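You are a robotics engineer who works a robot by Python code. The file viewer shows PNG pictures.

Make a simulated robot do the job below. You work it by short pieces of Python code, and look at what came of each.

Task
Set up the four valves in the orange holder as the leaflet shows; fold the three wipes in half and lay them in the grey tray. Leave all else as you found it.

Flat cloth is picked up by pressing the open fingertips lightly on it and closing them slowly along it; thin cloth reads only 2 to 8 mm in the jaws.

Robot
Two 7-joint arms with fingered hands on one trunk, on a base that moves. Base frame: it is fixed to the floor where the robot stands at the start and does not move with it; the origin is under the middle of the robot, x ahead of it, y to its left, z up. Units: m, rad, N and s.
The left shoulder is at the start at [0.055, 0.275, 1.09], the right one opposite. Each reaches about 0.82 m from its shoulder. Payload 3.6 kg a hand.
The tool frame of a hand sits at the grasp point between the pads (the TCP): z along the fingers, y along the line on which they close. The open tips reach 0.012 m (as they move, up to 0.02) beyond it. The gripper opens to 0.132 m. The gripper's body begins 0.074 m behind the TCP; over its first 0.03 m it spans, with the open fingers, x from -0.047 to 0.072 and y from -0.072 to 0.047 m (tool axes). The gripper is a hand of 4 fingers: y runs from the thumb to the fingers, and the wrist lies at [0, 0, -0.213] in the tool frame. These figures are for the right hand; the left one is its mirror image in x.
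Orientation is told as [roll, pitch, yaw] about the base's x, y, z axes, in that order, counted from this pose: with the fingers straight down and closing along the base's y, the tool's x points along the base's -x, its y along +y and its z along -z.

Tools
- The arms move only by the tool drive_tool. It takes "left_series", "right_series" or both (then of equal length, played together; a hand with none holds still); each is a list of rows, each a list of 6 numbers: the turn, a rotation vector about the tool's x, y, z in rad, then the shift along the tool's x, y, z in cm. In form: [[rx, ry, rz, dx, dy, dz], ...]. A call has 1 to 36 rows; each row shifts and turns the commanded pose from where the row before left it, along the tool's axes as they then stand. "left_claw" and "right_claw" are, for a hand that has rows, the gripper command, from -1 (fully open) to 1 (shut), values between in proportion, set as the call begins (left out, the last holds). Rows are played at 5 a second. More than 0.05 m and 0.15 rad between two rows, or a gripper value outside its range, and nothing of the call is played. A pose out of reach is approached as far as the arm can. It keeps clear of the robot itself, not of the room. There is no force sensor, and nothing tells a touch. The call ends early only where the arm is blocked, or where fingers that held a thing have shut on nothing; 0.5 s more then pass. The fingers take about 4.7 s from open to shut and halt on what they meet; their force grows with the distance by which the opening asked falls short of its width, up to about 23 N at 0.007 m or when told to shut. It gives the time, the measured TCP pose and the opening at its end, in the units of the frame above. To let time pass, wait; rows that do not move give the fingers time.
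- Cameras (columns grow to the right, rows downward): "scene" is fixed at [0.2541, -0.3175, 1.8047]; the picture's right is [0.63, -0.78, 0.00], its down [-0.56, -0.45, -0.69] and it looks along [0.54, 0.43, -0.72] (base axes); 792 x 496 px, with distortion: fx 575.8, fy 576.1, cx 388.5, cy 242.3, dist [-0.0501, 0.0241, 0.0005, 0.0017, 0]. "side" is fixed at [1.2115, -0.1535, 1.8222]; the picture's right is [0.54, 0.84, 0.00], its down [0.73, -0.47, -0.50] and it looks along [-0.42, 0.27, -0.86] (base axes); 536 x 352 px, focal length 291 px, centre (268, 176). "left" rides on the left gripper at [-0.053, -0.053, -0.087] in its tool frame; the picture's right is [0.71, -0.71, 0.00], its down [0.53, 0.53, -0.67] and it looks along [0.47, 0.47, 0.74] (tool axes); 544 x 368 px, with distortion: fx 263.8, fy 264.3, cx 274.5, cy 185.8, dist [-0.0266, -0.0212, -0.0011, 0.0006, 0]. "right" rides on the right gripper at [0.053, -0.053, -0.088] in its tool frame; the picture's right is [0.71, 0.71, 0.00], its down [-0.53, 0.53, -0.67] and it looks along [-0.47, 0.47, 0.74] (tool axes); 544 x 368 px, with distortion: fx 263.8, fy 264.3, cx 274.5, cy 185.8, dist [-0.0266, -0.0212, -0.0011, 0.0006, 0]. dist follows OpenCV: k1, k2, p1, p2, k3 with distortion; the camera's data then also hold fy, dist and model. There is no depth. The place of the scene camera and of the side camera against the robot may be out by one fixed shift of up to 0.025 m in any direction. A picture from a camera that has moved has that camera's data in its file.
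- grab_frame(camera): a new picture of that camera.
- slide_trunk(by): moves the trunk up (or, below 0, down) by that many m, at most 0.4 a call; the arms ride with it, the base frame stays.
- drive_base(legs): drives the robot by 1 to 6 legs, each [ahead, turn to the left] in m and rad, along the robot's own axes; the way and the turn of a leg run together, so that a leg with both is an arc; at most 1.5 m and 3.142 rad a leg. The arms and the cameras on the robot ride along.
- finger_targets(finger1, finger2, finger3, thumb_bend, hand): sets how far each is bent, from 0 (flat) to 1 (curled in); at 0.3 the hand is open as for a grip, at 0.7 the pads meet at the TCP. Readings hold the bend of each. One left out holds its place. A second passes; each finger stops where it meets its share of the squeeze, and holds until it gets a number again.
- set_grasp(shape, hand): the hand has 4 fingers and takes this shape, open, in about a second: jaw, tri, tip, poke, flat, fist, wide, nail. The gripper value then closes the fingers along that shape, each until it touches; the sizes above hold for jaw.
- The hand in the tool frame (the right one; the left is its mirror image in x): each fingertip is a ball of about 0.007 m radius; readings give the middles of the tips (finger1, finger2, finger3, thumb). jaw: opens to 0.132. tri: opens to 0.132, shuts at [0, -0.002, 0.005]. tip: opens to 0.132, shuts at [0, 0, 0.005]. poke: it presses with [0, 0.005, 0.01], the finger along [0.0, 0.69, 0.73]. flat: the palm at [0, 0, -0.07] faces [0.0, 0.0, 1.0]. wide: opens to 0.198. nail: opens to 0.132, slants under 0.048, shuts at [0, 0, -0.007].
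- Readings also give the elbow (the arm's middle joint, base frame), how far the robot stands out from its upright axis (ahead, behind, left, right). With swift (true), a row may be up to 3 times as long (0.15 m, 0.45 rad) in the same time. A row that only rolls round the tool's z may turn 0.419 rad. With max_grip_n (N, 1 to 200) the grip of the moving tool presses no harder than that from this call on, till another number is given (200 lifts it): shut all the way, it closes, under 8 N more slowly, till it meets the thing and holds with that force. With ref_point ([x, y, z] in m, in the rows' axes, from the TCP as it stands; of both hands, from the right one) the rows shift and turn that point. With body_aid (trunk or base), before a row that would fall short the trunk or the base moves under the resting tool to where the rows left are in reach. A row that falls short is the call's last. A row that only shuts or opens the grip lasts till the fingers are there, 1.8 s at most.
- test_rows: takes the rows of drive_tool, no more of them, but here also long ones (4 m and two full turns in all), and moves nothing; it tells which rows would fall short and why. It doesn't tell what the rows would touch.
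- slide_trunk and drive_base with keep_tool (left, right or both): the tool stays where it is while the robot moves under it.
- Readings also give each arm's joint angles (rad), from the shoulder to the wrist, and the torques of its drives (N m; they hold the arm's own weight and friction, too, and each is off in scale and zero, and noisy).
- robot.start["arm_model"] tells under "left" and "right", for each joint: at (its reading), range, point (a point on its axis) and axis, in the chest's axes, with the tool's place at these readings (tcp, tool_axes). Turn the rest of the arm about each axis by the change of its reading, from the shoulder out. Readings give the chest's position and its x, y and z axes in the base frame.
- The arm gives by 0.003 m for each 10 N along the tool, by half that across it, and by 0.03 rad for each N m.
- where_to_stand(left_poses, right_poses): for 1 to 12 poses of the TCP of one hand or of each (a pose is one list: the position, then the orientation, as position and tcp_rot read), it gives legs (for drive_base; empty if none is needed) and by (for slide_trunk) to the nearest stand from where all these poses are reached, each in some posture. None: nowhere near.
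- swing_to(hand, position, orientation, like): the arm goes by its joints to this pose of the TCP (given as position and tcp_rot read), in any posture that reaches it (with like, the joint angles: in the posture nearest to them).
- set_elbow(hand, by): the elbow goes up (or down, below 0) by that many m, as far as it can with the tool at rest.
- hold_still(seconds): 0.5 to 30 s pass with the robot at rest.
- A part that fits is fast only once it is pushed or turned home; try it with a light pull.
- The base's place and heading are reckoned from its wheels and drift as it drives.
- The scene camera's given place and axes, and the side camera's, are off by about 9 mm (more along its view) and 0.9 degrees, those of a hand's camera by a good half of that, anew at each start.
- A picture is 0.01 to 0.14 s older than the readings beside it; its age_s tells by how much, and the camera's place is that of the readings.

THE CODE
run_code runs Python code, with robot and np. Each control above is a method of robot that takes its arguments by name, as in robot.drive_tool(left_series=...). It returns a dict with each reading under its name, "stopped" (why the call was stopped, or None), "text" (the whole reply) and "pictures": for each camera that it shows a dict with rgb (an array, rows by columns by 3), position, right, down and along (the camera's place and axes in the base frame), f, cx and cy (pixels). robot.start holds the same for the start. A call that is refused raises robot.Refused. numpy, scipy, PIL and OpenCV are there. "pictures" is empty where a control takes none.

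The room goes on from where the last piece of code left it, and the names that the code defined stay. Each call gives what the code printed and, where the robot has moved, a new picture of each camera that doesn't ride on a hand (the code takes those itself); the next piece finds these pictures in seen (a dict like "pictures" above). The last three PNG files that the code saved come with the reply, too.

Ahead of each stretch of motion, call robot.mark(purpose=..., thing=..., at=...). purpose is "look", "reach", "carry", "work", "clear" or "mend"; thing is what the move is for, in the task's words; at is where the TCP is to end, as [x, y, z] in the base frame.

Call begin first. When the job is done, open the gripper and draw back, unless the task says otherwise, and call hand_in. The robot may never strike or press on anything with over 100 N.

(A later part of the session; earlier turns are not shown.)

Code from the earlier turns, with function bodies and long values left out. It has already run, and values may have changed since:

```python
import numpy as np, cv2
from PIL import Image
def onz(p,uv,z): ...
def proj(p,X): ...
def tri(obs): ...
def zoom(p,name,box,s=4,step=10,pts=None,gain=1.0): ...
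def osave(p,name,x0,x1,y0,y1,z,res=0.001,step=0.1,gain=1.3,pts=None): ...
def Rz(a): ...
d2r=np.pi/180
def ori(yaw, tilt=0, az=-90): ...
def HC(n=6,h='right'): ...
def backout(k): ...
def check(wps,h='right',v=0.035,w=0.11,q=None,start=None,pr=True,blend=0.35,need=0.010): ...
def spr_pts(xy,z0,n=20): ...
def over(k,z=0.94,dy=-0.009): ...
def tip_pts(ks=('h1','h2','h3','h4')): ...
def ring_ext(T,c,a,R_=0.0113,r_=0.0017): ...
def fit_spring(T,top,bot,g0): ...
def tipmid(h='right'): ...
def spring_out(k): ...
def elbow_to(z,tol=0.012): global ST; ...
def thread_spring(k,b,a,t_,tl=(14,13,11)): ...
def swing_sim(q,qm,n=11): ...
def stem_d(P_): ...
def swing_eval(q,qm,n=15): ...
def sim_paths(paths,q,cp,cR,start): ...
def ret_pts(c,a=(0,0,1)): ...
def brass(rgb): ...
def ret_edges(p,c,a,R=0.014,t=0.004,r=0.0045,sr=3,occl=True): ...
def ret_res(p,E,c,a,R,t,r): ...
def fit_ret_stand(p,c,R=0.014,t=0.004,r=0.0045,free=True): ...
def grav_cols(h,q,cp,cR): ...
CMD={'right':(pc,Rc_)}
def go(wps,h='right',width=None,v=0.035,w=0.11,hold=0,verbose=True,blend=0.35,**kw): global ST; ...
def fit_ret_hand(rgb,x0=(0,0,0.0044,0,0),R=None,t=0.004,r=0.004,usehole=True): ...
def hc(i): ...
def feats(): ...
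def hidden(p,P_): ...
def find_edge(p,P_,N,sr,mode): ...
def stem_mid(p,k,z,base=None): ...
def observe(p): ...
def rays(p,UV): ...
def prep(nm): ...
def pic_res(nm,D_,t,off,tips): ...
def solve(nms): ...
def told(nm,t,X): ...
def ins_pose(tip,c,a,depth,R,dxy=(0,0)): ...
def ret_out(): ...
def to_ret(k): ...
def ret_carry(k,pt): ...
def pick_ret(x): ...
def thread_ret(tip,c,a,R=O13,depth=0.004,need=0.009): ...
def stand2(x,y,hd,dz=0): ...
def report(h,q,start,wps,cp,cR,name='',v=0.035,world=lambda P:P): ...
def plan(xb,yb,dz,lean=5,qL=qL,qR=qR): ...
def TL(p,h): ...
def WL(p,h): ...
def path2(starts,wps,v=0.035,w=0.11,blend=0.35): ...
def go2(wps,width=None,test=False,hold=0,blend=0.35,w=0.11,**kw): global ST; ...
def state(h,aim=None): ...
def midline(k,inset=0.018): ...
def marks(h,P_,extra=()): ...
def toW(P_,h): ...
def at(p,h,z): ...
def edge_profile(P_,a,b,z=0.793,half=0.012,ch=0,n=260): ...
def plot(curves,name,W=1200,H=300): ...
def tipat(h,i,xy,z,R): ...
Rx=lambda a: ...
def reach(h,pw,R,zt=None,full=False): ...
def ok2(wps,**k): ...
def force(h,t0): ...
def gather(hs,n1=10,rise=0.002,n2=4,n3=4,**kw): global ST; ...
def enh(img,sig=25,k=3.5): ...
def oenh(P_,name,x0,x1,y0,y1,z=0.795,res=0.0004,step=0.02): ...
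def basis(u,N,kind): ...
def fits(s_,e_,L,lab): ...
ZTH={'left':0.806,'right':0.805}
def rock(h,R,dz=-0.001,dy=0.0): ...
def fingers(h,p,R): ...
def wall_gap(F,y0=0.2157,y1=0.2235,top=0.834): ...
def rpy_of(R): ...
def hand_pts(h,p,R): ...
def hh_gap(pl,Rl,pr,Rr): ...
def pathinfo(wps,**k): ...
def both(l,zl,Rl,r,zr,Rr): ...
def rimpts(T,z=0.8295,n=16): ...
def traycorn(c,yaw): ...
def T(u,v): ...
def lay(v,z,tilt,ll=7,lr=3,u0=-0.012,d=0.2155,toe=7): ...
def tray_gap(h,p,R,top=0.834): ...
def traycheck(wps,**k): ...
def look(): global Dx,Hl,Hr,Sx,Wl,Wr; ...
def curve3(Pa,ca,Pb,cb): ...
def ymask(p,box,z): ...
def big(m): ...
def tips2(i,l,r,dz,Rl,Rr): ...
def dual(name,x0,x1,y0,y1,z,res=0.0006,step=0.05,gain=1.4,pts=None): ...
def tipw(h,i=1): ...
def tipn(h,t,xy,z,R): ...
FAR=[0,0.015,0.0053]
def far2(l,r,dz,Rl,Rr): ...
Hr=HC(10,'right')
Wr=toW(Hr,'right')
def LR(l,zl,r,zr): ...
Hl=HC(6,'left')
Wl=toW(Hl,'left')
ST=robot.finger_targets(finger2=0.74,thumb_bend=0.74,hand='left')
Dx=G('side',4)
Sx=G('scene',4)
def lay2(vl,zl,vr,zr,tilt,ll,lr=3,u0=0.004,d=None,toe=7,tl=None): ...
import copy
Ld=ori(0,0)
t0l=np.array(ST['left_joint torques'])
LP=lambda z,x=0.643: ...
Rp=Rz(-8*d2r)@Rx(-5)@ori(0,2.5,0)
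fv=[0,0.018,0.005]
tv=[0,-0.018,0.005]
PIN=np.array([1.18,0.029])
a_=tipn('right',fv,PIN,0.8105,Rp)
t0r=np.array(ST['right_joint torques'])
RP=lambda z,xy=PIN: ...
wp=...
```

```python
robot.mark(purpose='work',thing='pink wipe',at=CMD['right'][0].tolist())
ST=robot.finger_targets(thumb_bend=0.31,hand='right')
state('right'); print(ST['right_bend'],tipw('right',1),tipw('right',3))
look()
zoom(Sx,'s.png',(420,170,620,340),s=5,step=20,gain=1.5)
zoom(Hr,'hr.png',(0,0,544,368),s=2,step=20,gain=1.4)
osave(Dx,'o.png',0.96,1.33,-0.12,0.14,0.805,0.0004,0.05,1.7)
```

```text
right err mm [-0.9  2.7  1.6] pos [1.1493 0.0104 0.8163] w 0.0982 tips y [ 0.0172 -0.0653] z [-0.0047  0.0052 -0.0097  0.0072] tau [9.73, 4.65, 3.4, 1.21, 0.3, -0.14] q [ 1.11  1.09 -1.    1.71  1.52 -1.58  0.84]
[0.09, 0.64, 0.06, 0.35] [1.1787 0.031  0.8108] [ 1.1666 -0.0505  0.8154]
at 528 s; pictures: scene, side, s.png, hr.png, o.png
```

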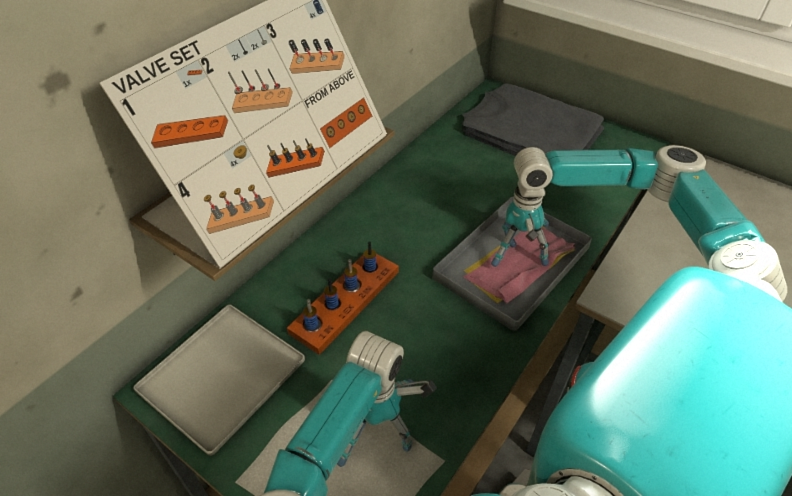

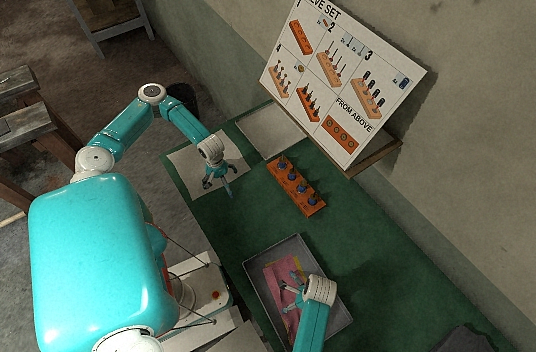

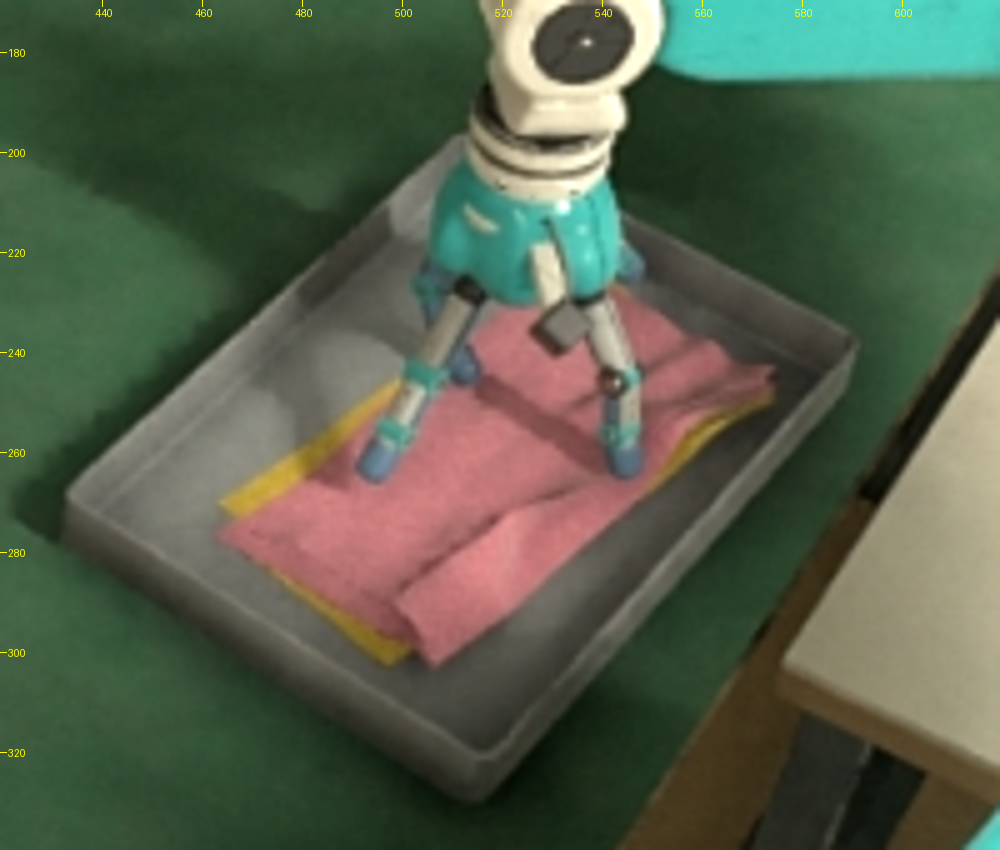

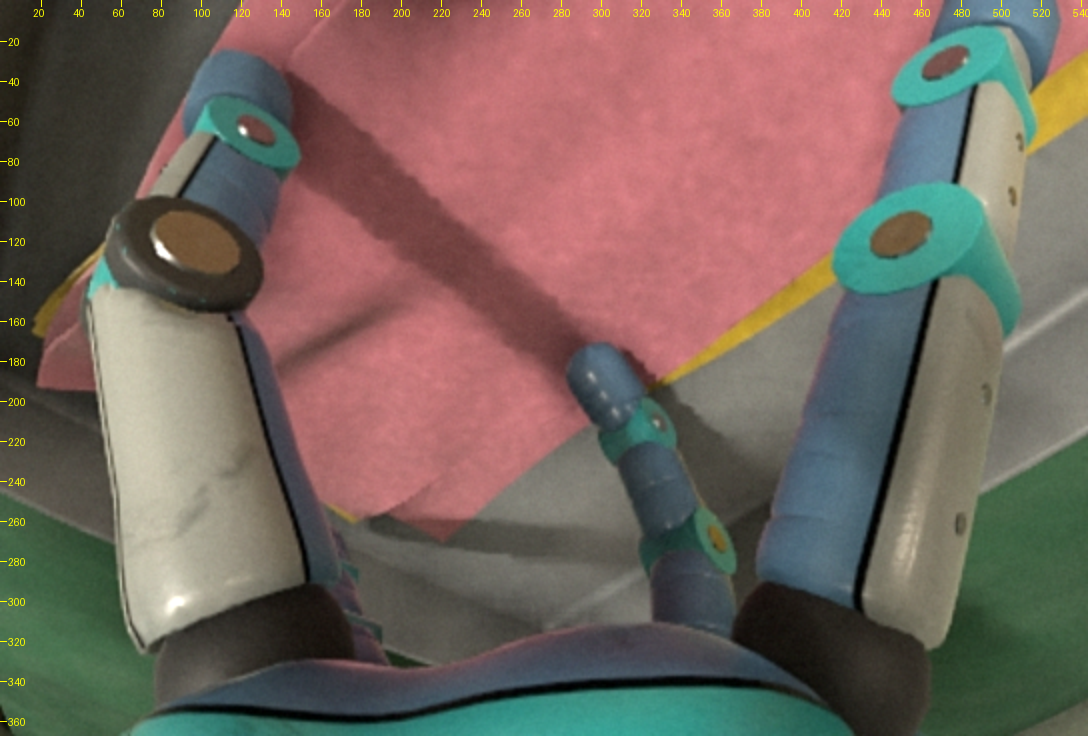

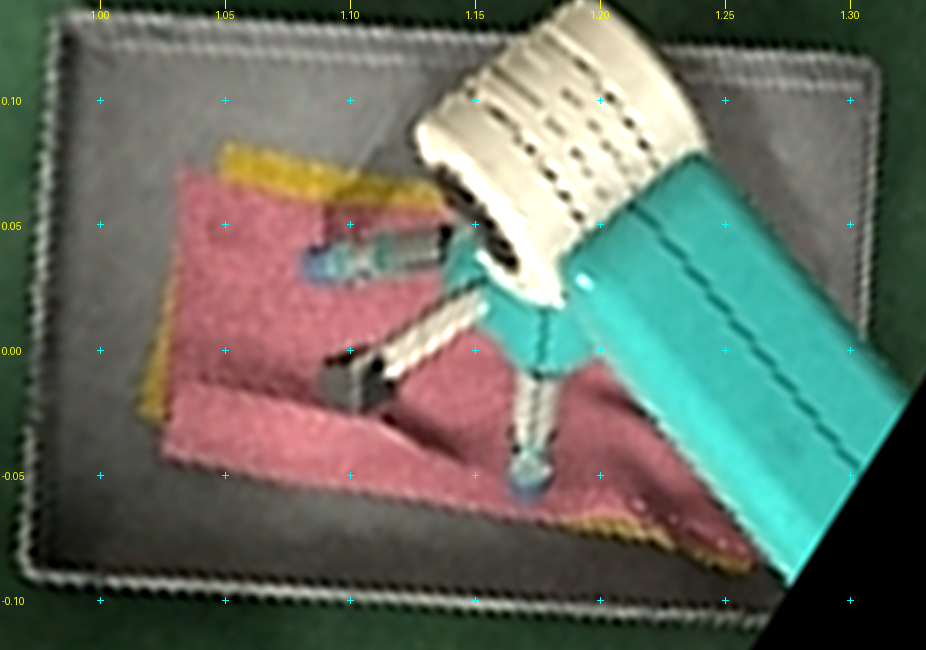

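```python
f1=np.array(ST['right_fingertips'][1]); th=np.array(ST['right_fingertips'][3])
Rp2=Rz(-8*d2r)@Rx(-3.2)@ori(0,2.5,0); Rp3=Rz(-2*d2r)@Rx(-3.2)@ori(0,2.5,0)
Ld2=Rx(-0.7)@Ld
LP=lambda z,x=0.643,y=0.0:(at([x,y,0.8],'left',z),Ld2)
PIN2=PIN+[-0.004,0.022]
wp=[({'left':LP(0.8068,0.641),'right':tipn('right',f1,PIN+[0,-0.0008],0.8085,Rp2)},0.002),
    ({'left':LP(0.8068,0.665),'right':tipn('right',f1,PIN2,0.8085,Rp3)},0.006),
    ({'left':LP(0.8068,0.685),'right':tipn('right',f1,PIN2+[-0.004,0],0.845,Rp3)},0.015)]
traycheck(wp,blend=0.15); assert ok2(wp,blend=0.15)
robot.mark(purpose='work',thing='white wipe',at=wp[-1][0]['left'][0].tolist())
go2(wp,blend=0.15)
print(force('left',t0l),tipw('left',1),tipw('left',3),ST['left_bend'])
look()
dual('o.png',0.36,0.80,-0.19,0.22,0.794,res=0.0008)
zoom(Sx,'s.png',(420,170,620,340),s=5,step=20,gain=1.5)
osave(Dx,'o2.png',0.96,1.33,-0.12,0.14,0.805,0.0004,0.05,1.7)
```

```text
left [0.235, 0.231, 0.226, 0.22, 0.215, 0.209, 0.201, 0.194, 0.192] ('inner', 0.192)
right [0.017, 0.017, 0.018, 0.019, 0.02, 0.021, 0.022, 0.028, 0.031] ('outer', 0.017)
9 rows; t 530.5 None
  left err mm [-1.9  0.4  3. ] pos [ 0.6527 -0.0049  0.8098] w 0.1168 tips y [ 0.0659 -0.0666] z [-0.0092  0.0042 -0.0091  0.0046] tau [11.26, 1.74, 5.28, 1.21, -0.13, -0.47] q [ 1.22  0.96 -1.18  2.06 -1.72  1.55 -1.69]
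  right err mm [-1.4  2.3  0.7] pos [1.1428 0.0324 0.8518] w 0.1033 tips y [ 0.0188 -0.0745] z [-0.0047  0.0056 -0.0097  0.0048] tau [12.42, 4.54, 4.93, 0.94, 0.18, -0.11] q [ 1.19  1.06 -0.99  1.65  1.54 -1.65  0.74]
3.0 [0.6843 0.0663 0.8033] [ 0.6824 -0.0662  0.8043] [0.05, 0.34, 0.06, 0.34]
at 530 s; pictures: scene, side, o.png, s.png, o2.png
```

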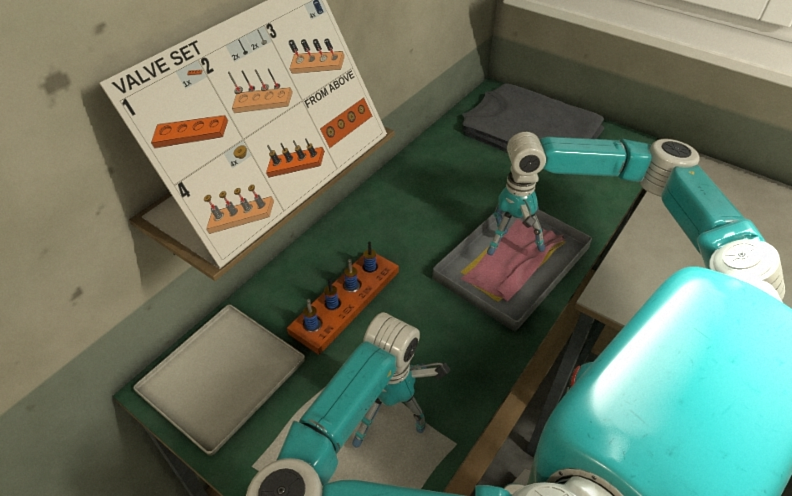

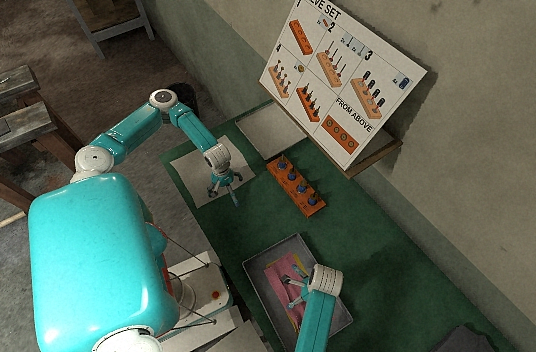

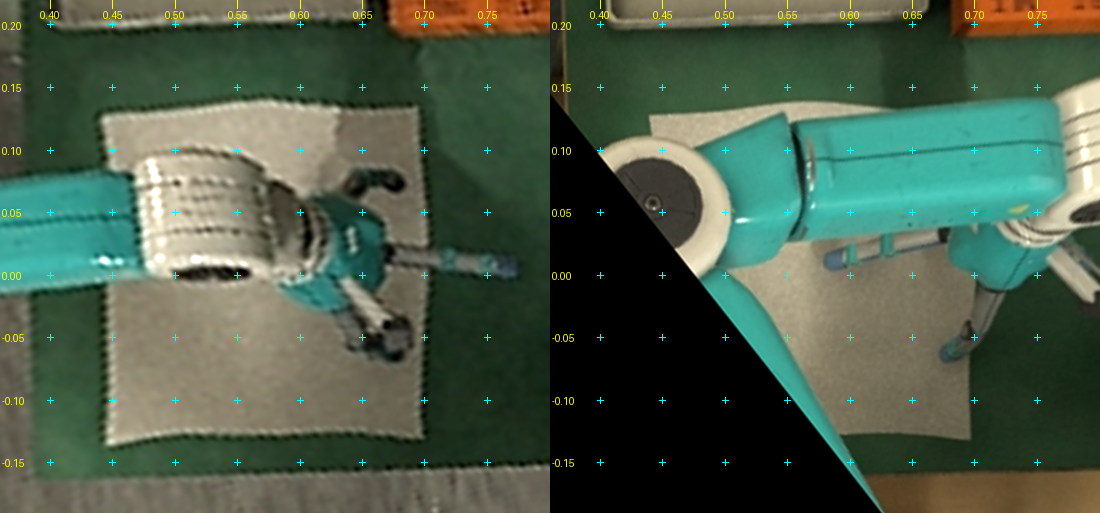

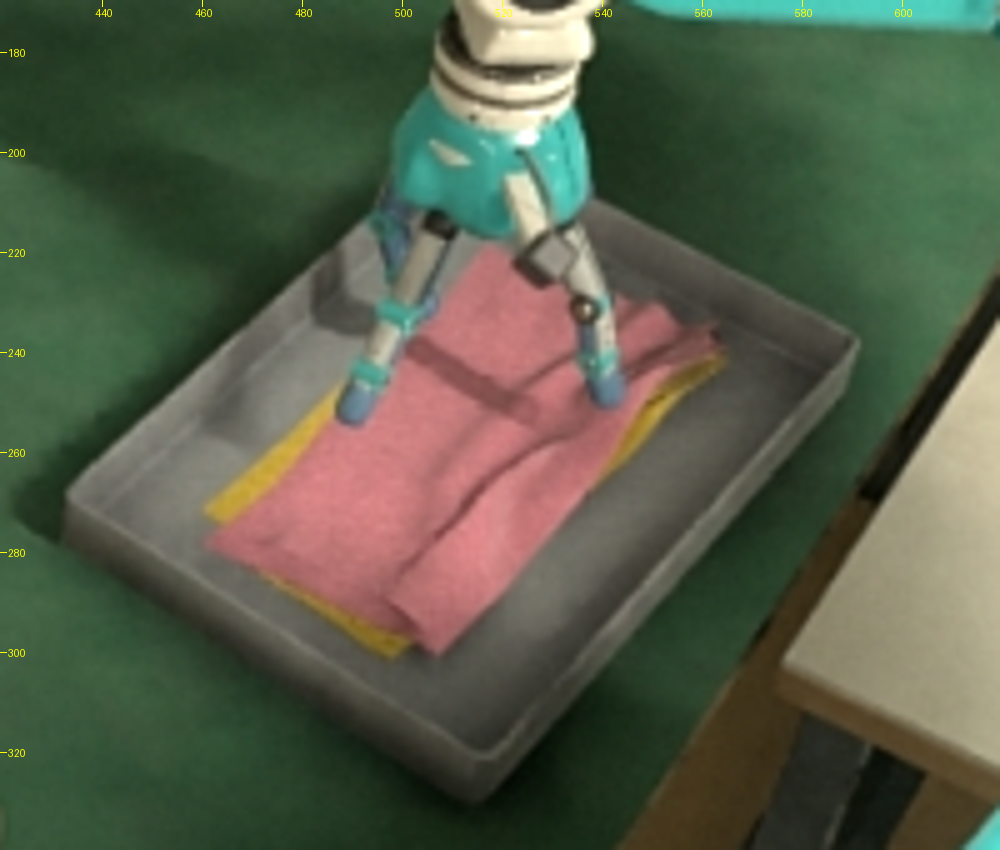

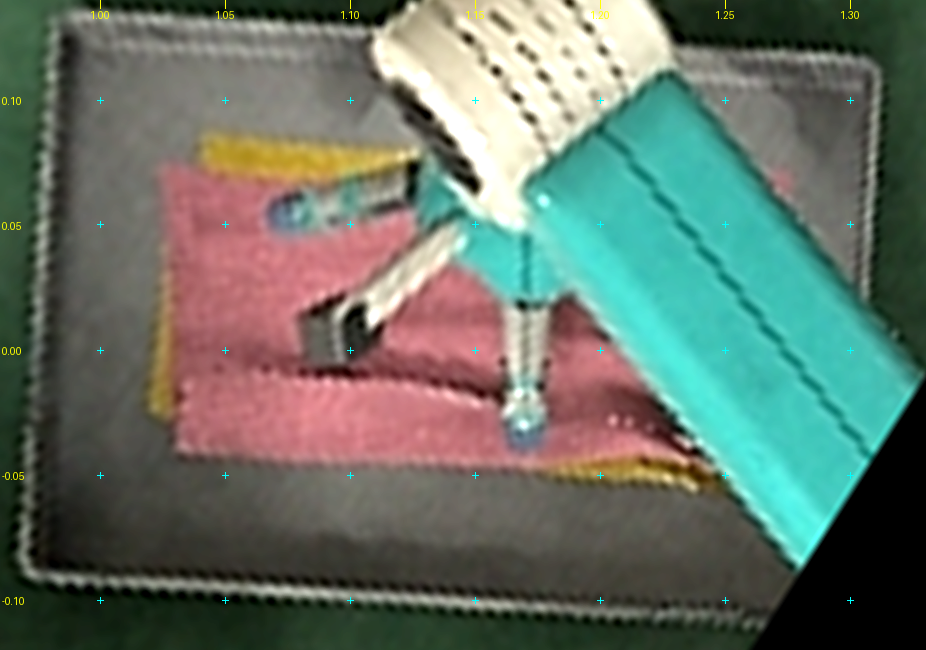

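```python
Rp4=Rz(-20*d2r)@Rx(-4)@ori(0,3,0)
PIN=np.array([1.101,0.041])
RP=lambda z,xy=PIN:tipn('right',fv,xy,z,Rp4)
wp=[({'left':LP(0.807,0.735),'right':RP(0.85,PIN+[0.02,0.006])},0.012),
    ({'left':LP(0.807,0.80),'right':RP(0.83)},0.013),
    ({'left':LP(0.807,0.835),'right':RP(0.813)},0.010),
    ({'left':LP(0.807,0.842),'right':RP(0.8085)},0.004)]
sv=copy.deepcopy(ST['right_fingertips']); ST['right_fingertips'][3]=[0,-0.018,0.005]; ST['right_fingertips'][0]=[0.0965,0,-0.009]
traycheck(wp,blend=0.25); ST['right_fingertips']=sv
assert ok2(wp,blend=0.25)
t0r=np.array(ST['right_joint torques'])
robot.mark(purpose='work',thing='white wipe',at=wp[-1][0]['left'][0].tolist())
go2(wp,blend=0.25,width={'right':0.022})
print(force('left',t0l),force('right',t0r), tipw('right',1),tipw('right',3),ST['right_bend'])
look()
dual('o.png',0.55,0.95,-0.19,0.22,0.794,res=0.0008)
zoom(Hr,'hr.png',(0,0,544,368),s=2,step=20,gain=1.4)
```

```text
left [0.19, 0.183, 0.173, 0.163, 0.153, 0.143, 0.131, 0.118, 0.106, 0.094, 0.082, 0.071, 0.061, 0.052, 0.043, 0.038, 0.035, 0.035] ('inner', 0.035)
right [0.033, 0.04, 0.046, 0.048, 0.05, 0.044, 0.039, 0.033, 0.028, 0.023, 0.018, 0.014, 0.011, 0.009, 0.009, 0.009, 0.009, 0.009] ('inner', 0.009)
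18 rows; t 534.5 None
  left err mm [-1.3  0.2  2.7] pos [ 0.8103 -0.0038  0.8097] w 0.1175 tips y [ 0.0653 -0.0666] z [-0.0092  0.005  -0.0091  0.0046] tau [13.72, 0.68, 6.16, 1.23, -0.46, -0.61] q [ 1.39  0.47 -1.23  1.7  -1.75  1.59 -1.55]
  right err mm [-0.6  2.3  1.6] pos [1.0669 0.0221 0.8163] w 0.0232 tips y [ 0.0174 -0.0183] z [-0.0074  0.005  -0.0097  0.0046] tau [11.52, 4.38, 4.06, 1.58, 0.21, -0.14] q [ 1.16  0.91 -1.02  1.73  1.46 -1.6   1.23]
-2.1 2.2 [1.1004 0.0427 0.8112] [1.0878 0.0094 0.8138] [0.08, 0.64, 0.05, 0.63]
at 534 s; pictures: scene, side, o.png, hr.png
```

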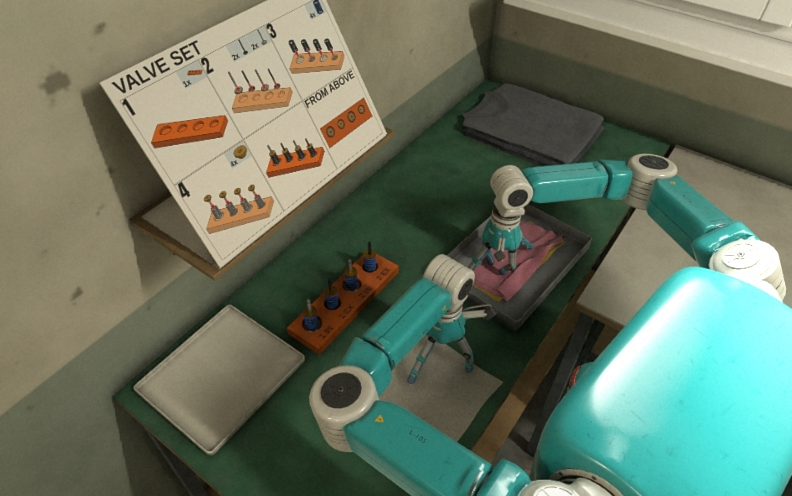

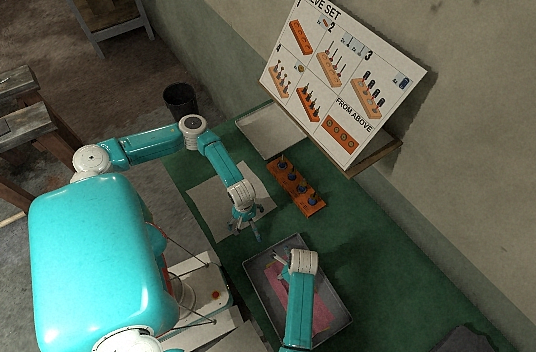

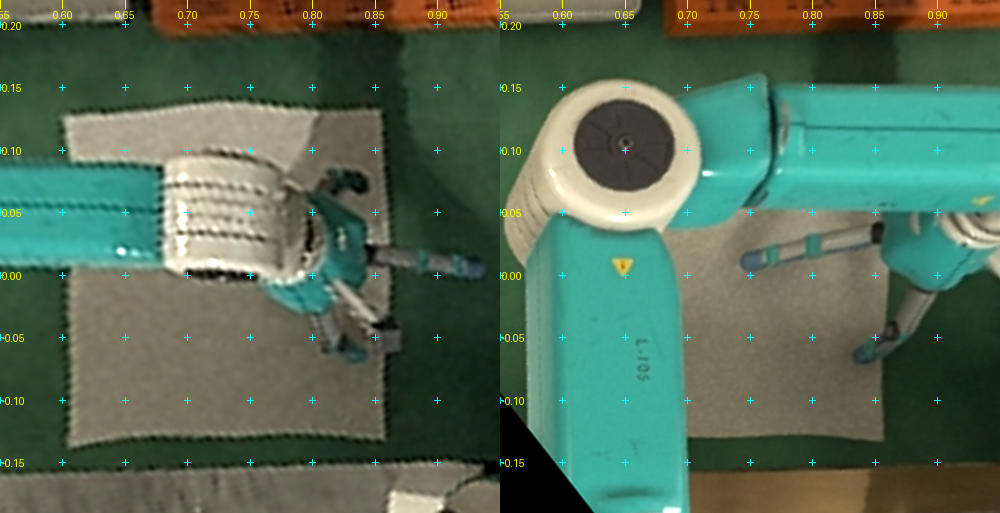

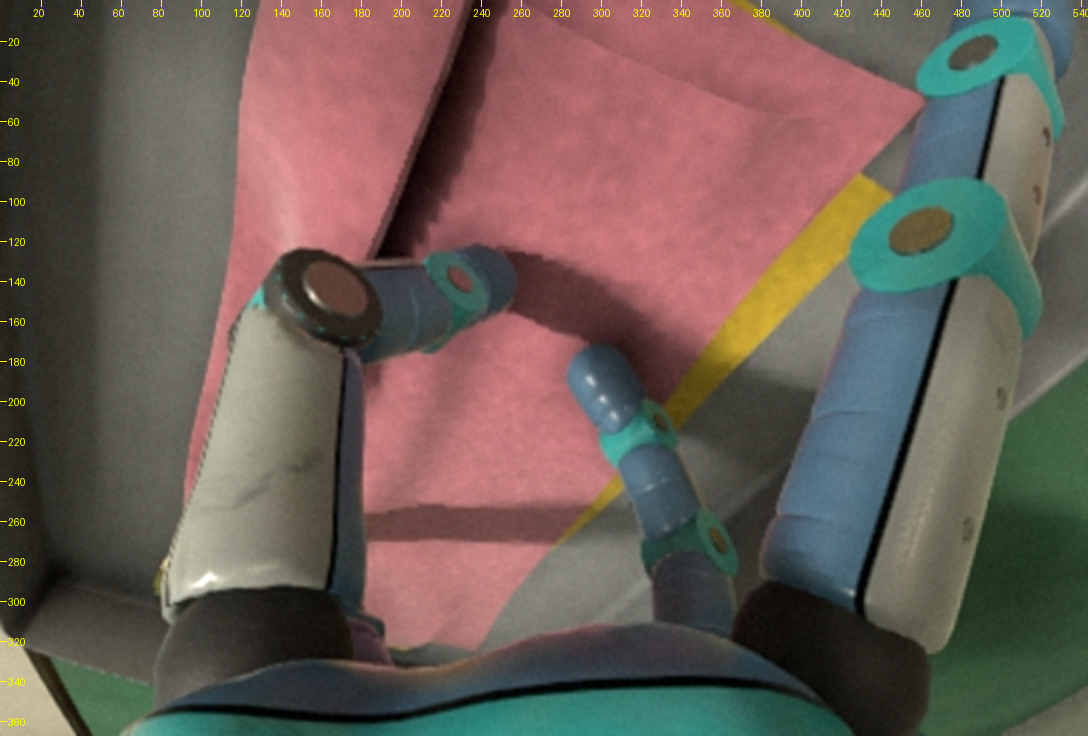

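```python
robot.mark(purpose='work',thing='pink wipe',at=CMD['right'][0].tolist())
ST=robot.finger_targets(thumb_bend=0.27,hand='right')
state('right'); print(ST['right_bend'],tipw('right',1),tipw('right',3))
look()
zoom(Sx,'s.png',(420,170,620,340),s=5,step=20,gain=1.5)
zoom(Hr,'hr.png',(0,0,544,368),s=2,step=20,gain=1.4)
osave(Dx,'o.png',0.96,1.33,-0.12,0.14,0.805,0.0004,0.05,1.7)
```

```text
right err mm [-0.6  2.7  1.5] pos [1.0669 0.0225 0.8162] w 0.1014 tips y [ 0.0157 -0.07  ] z [-0.0069  0.0047 -0.0097  0.0059] tau [11.05, 3.97, 3.6, 1.55, 0.29, -0.05] q [ 1.16  0.91 -1.02  1.72  1.46 -1.6   1.23]
[0.08, 0.64, 0.05, 0.34] [1.0993 0.0417 0.8116] [ 1.0695 -0.0385  0.8156]
at 536 s; pictures: scene, side, s.png, hr.png, o.png
```

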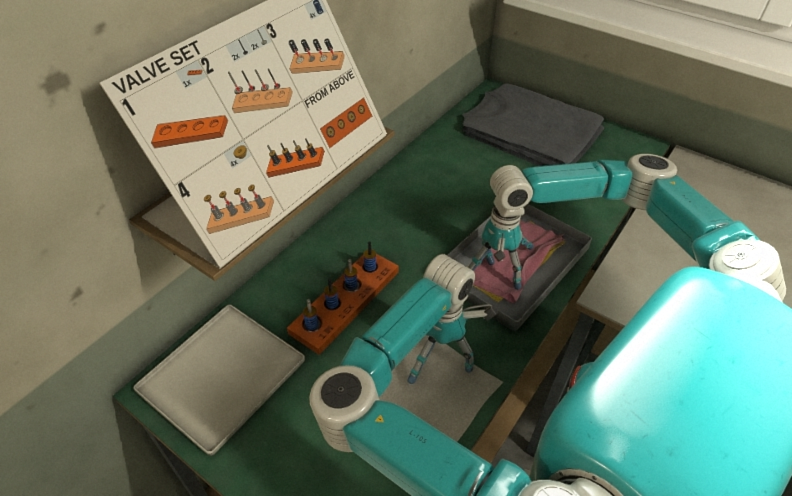

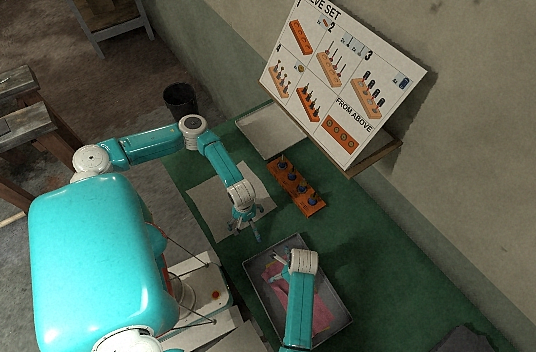

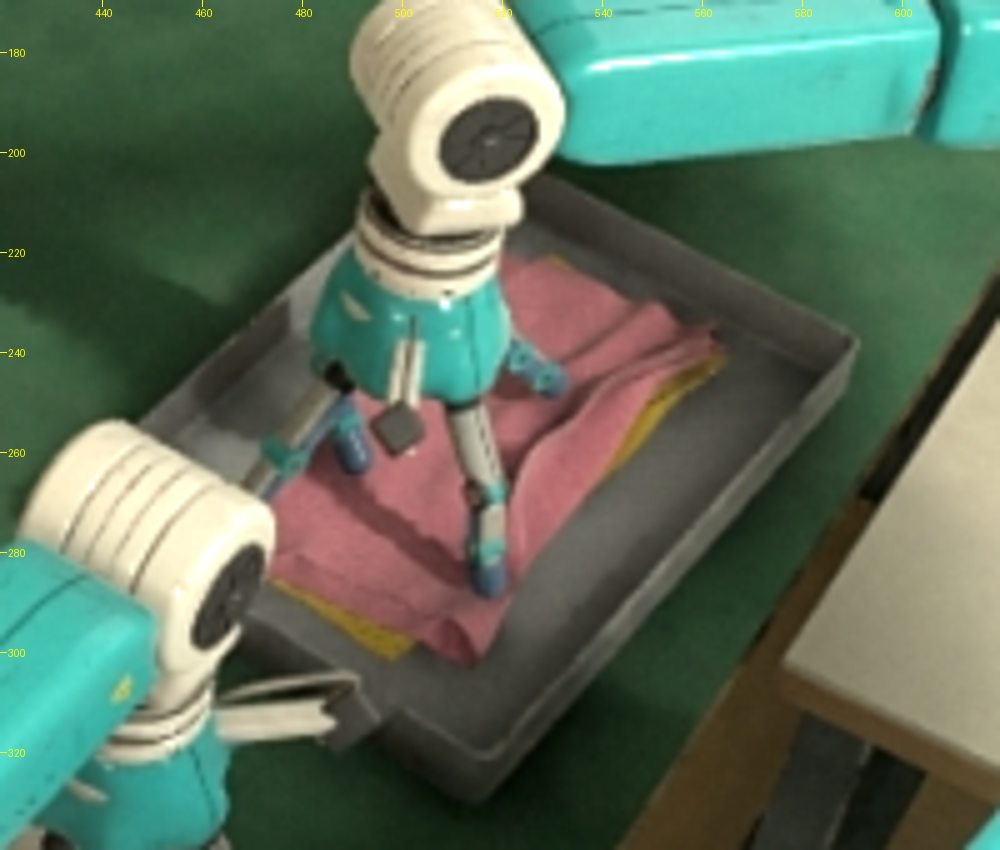

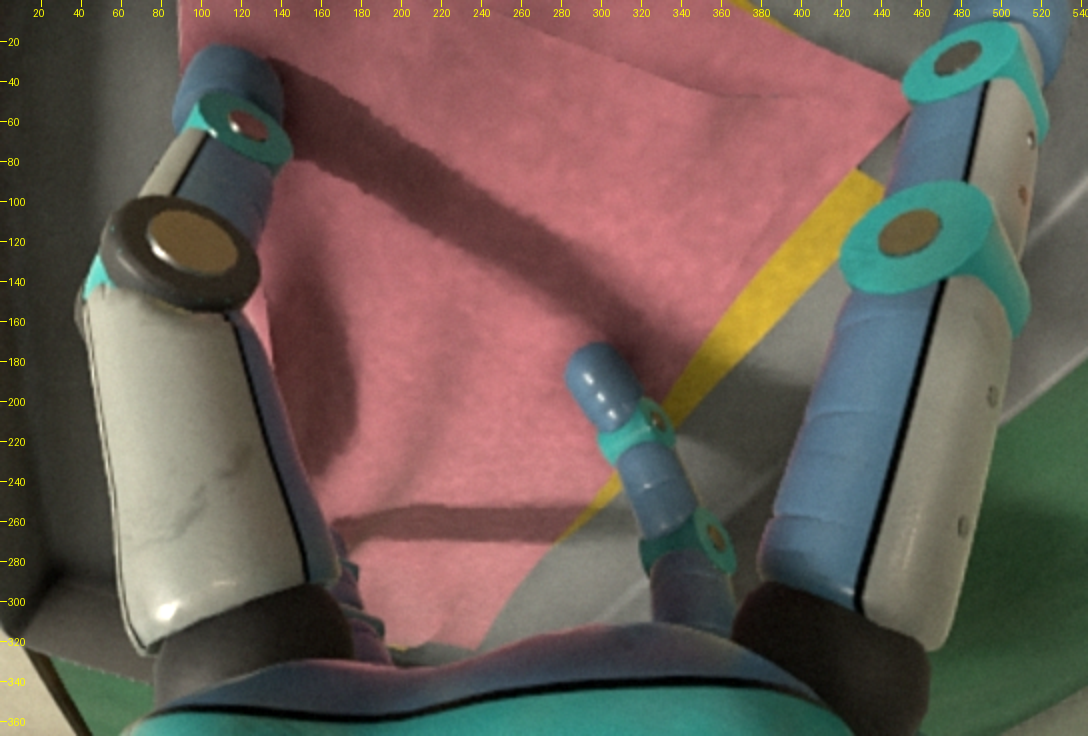

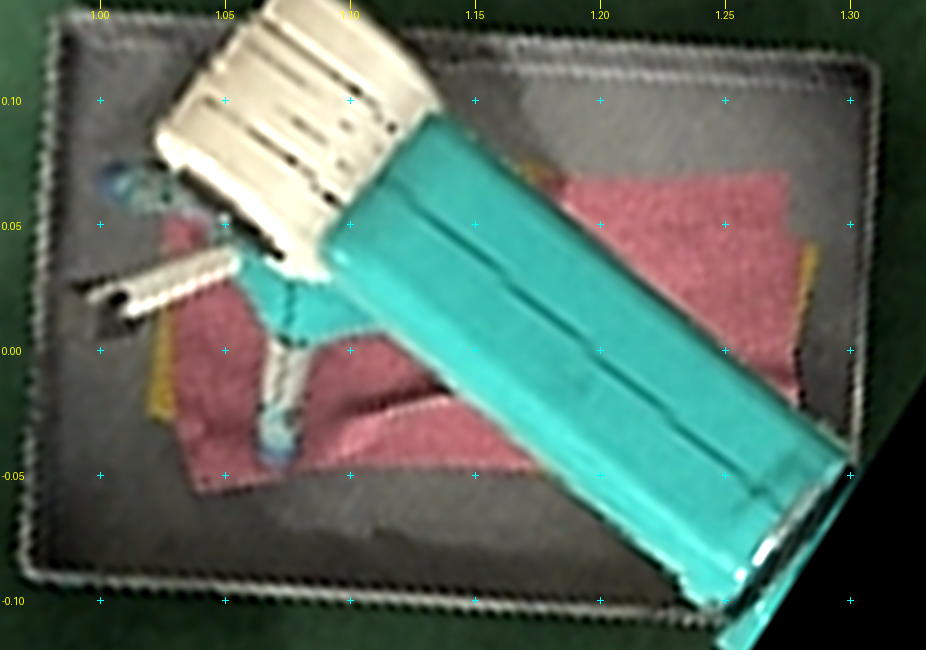

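```python
GL=Rx(-4)@ori(6,3,180); GR=Rx(-4)@ori(-6,2,0)
LX,RX_=0.6225,0.8465
pl,Rl_=CMD['left']; pr,Rr_=CMD['right']
wp=[({'left':(pl+[0,0,0.018],Rl_),'right':(pr+[0,0,0.03],Rr_)},0.015),
    ({'left':(pl+[-0.04,0.008,0.04],Rl_),'right':(pr+[-0.02,0.003,0.062],Rr_)},0.03),
    (far2([LX+0.03,0.05],[RX_+0.03,0.05],0.058,GL,GR),0.035),
    (far2([LX,0.05],[RX_,0.052],0.022,GL,GR),0.02)]
traycheck(wp); P=pathinfo(wp); assert ok2(wp)
robot.mark(purpose='reach',thing='white wipe',at=wp[-1][0]['right'][0].tolist())
go2(wp)
ST=robot.finger_targets(finger2=0.65,thumb_bend=0.05,hand='left')
ST=robot.finger_targets(finger1=0.05,finger2=0.65,thumb_bend=0.05,hand='right')
for h in ('left','right'): state(h); print(ST[h+'_bend'],tipw(h,1))
look()
dual('o.png',0.55,0.95,-0.19,0.22,0.794,res=0.0008)
zoom(Sx,'s.png',(420,170,620,340),s=5,step=20,gain=1.5)
Image.fromarray(np.hstack([np.clip(Hl['rgb']*1.3,0,255).astype(np.uint8),np.clip(Hr['rgb']*1.3,0,255).astype(np.uint8)])).resize((1632,552)).save('h.png')
```

```text
left [0.035, 0.035, 0.037, 0.049, 0.073, 0.1, 0.126, 0.152, 0.178, 0.204, 0.226, 0.241, 0.251, 0.256, 0.257] ('inner', 0.035)
right [0.012, 0.012, 0.016, 0.026, 0.039, 0.05, 0.033, 0.025, 0.04, 0.04, 0.031, 0.028, 0.029, 0.033, 0.034] ('inner', 0.012)
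15 rows; dist [0.254 0.255 0.256 0.262 0.269 0.267 0.258 0.249 0.24  0.231 0.224 0.222 0.221 0.221 0.221] 
 gap [0.075, 0.075, 0.076, 0.08, 0.085, 0.079, 0.067, 0.054, 0.041, 0.029, 0.021, 0.018, 0.018, 0.018, 0.018]
15 rows; t 539.5 None
  left err mm [ 0.8 -0.5  0.5] pos [0.5938 0.0292 0.8349] w 0.1164 tips y [ 0.0652 -0.0666] z [-0.0092  0.0052 -0.0091  0.0046] tau [12.39, 4.78, 6.19, 1.15, -0.23, 0.27] q [ 1.16  1.12 -1.05  1.96 -1.58  1.55 -1.86]
  right err mm [-0.4  2.9 -0.7] pos [0.8169 0.0338 0.8327] w 0.1076 tips y [ 0.0185 -0.0782] z [-0.007   0.0064 -0.0097  0.0025] tau [13.25, 3.49, 4.33, 1.96, 0.05, 0.04] q [ 1.48  0.25 -1.16  1.29  1.44 -1.63  1.29]
  left err mm [-0.2 -0.5 -0.1] pos [0.5928 0.0292 0.8343] w 0.1205 tips y [ 0.0156 -0.0963] z [-0.0092  0.0051 -0.0091 -0.011 ] tau [12.26, 4.48, 6.38, 0.69, -0.24, 0.26] q [ 1.16  1.12 -1.05  1.96 -1.58  1.55 -1.86]
[0.05, 0.65, 0.06, 0.01] [0.6217 0.0501 0.8264]
  right err mm [-0.3  2.9 -0.8] pos [0.817  0.0338 0.8326] w 0.1258 tips y [ 0.0155 -0.0995] z [-0.0125  0.0057 -0.0097 -0.0125] tau [14.17, 2.41, 4.5, 1.65, 0.18, -0.05] q [ 1.48  0.25 -1.16  1.29  1.44 -1.63  1.29]
[0.0, 0.65, 0.05, 0.14] [0.8465 0.0554 0.8269]
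at 542 s; pictures: scene, side, o.png, s.png, h.png
```

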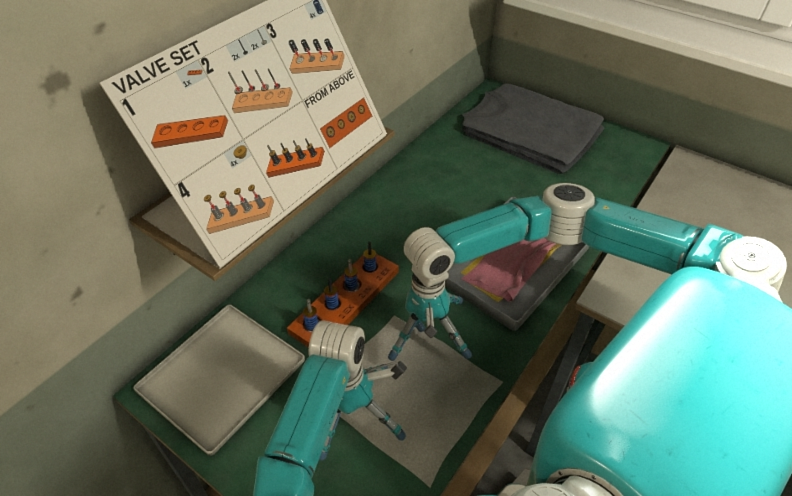

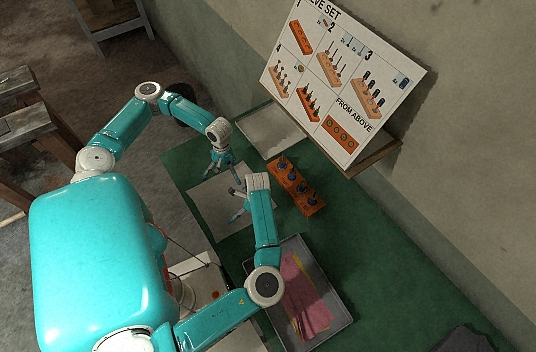

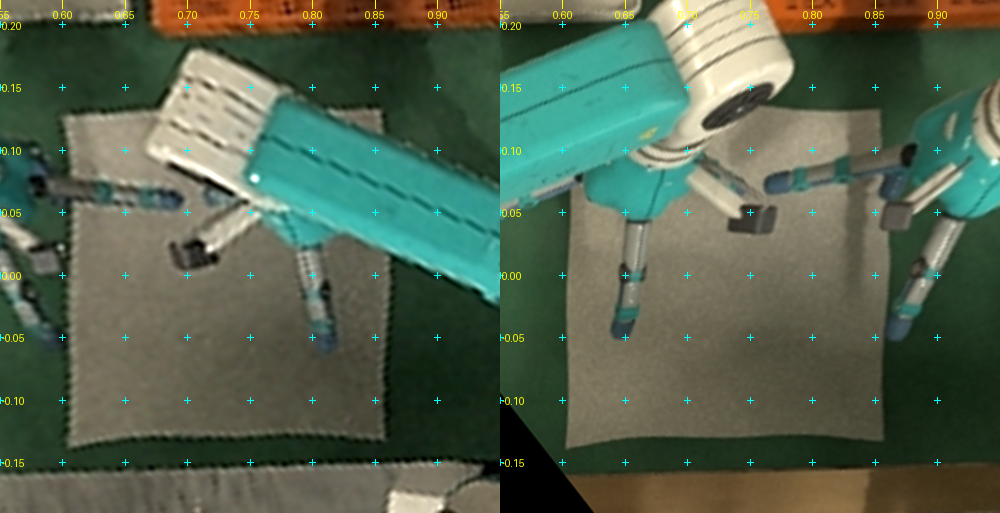

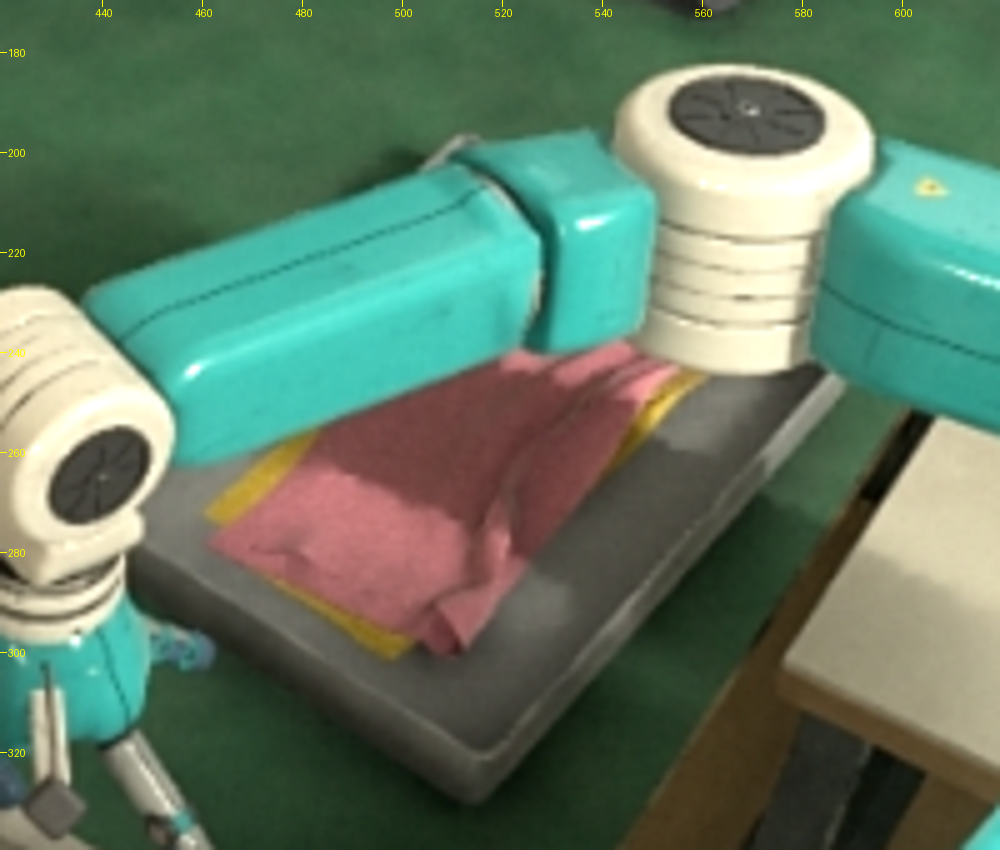

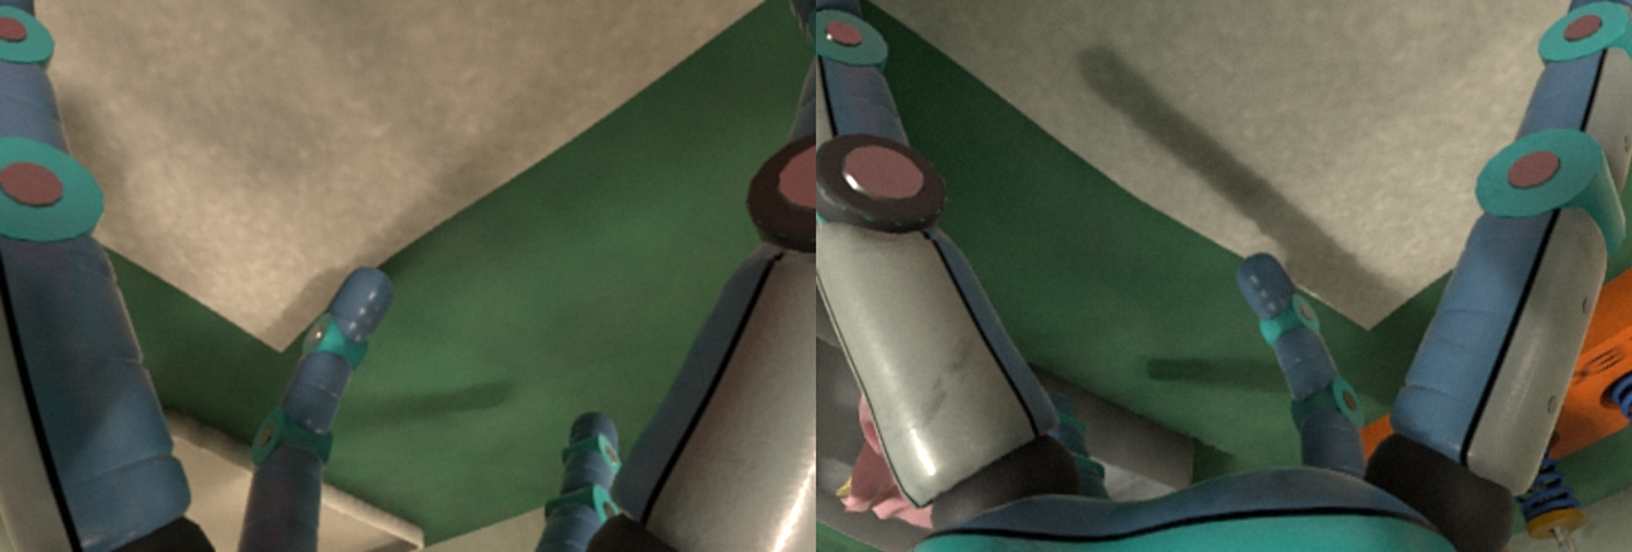

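```python
osave(Wl,'o1.png',0.56,0.74,-0.14,0.16,0.794,0.0005,0.02,1.3,pts=[tipw('left',1)])
osave(Wr,'o2.png',0.73,0.91,-0.14,0.16,0.794,0.0005,0.02,1.3,pts=[tipw('right',1)])
Image.fromarray(np.hstack([np.array(Image.open('o1.png')),np.array(Image.open('o2.png'))])).resize((1152,960)).save('o.png')
import os; os.remove('o1.png'); os.remove('o2.png')
print(onz(Wl,(187,234),0.794),onz(Wr,(368,220),0.794))
print(tri([(Wl,(187,234)),(Dx,proj(Dx,[0.602,0.128,0.794]))]))
print(ZTH)
```

```text
[0.6037 0.125  0.794 ] [0.8571 0.1345 0.794 ]
(array([0.6012, 0.1286, 0.791 ]), [0.0008, 0.0008])
{'left': 0.806, 'right': 0.805}
at 542 s; pictures: o.png
```

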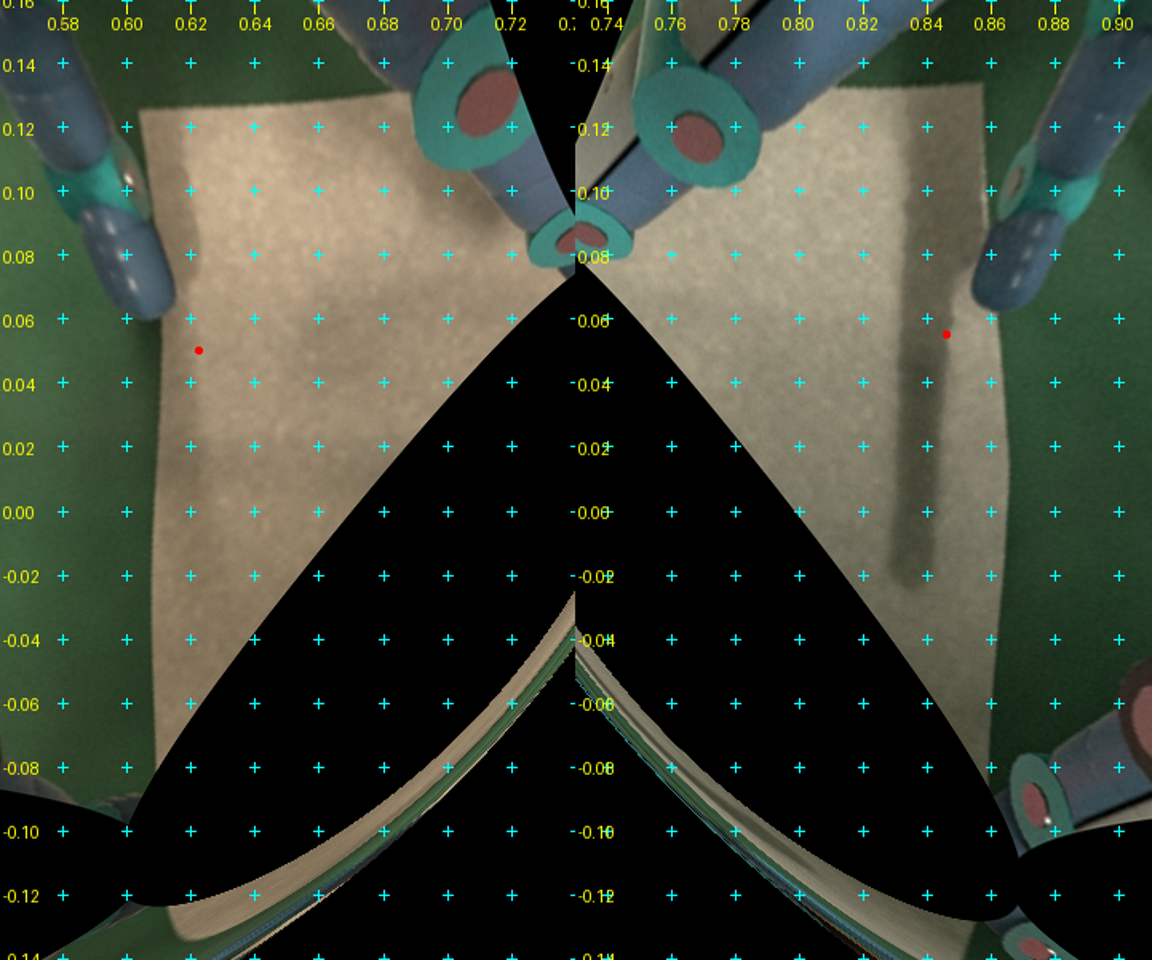

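```python
t0l=np.array(ST['left_joint torques']); t0r=np.array(ST['right_joint torques'])
LX,RX_=0.6245,0.848
def FF(yl,yr,dl,dr): return {'left':tipn('left',FAR,[LX,yl],ZTH['left']+dl,GL),'right':tipn('right',FAR,[RX_,yr-0.003],ZTH['right']+dr,GR)}
wp=[(FF(0.049,0.054,0.004,0.004),0.009),(FF(0.049,0.054,-0.003,-0.002),0.003)]
assert ok2(wp,blend=0.2)
robot.mark(purpose='reach',thing='white wipe',at=wp[-1][0]['right'][0].tolist())
go2(wp,blend=0.2)
print(force('left',t0l),force('right',t0r),tipw('left',1),tipw('right',1))
look()
Image.fromarray(np.hstack([np.clip(Hl['rgb']*1.3,0,255).astype(np.uint8),np.clip(Hr['rgb']*1.3,0,255).astype(np.uint8)])).resize((1632,552)).save('h.png')
```

```text
6 rows; t 543.3 None
  left err mm [0.2 0.3 2.2] pos [0.5953 0.029  0.8116] w 0.1205 tips y [ 0.0156 -0.0963] z [-0.0092  0.0051 -0.0091 -0.011 ] tau [10.69, 4.33, 5.12, 1.53, 0.03, 0.1] q [ 1.13  1.1  -1.07  1.95 -1.63  1.51 -1.86]
  right err mm [-1.   3.5  1.7] pos [0.8179 0.0334 0.8111] w 0.1254 tips y [ 0.0144 -0.0994] z [-0.0125  0.0055 -0.0097 -0.0132] tau [11.69, 1.13, 3.04, 1.99, 0.49, -0.12] q [ 1.44  0.24 -1.18  1.29  1.41 -1.6   1.28]
3.9 5.7 [0.6242 0.0499 0.8037] [0.8465 0.054  0.8057]
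at 543 s; pictures: scene, side, h.png
```

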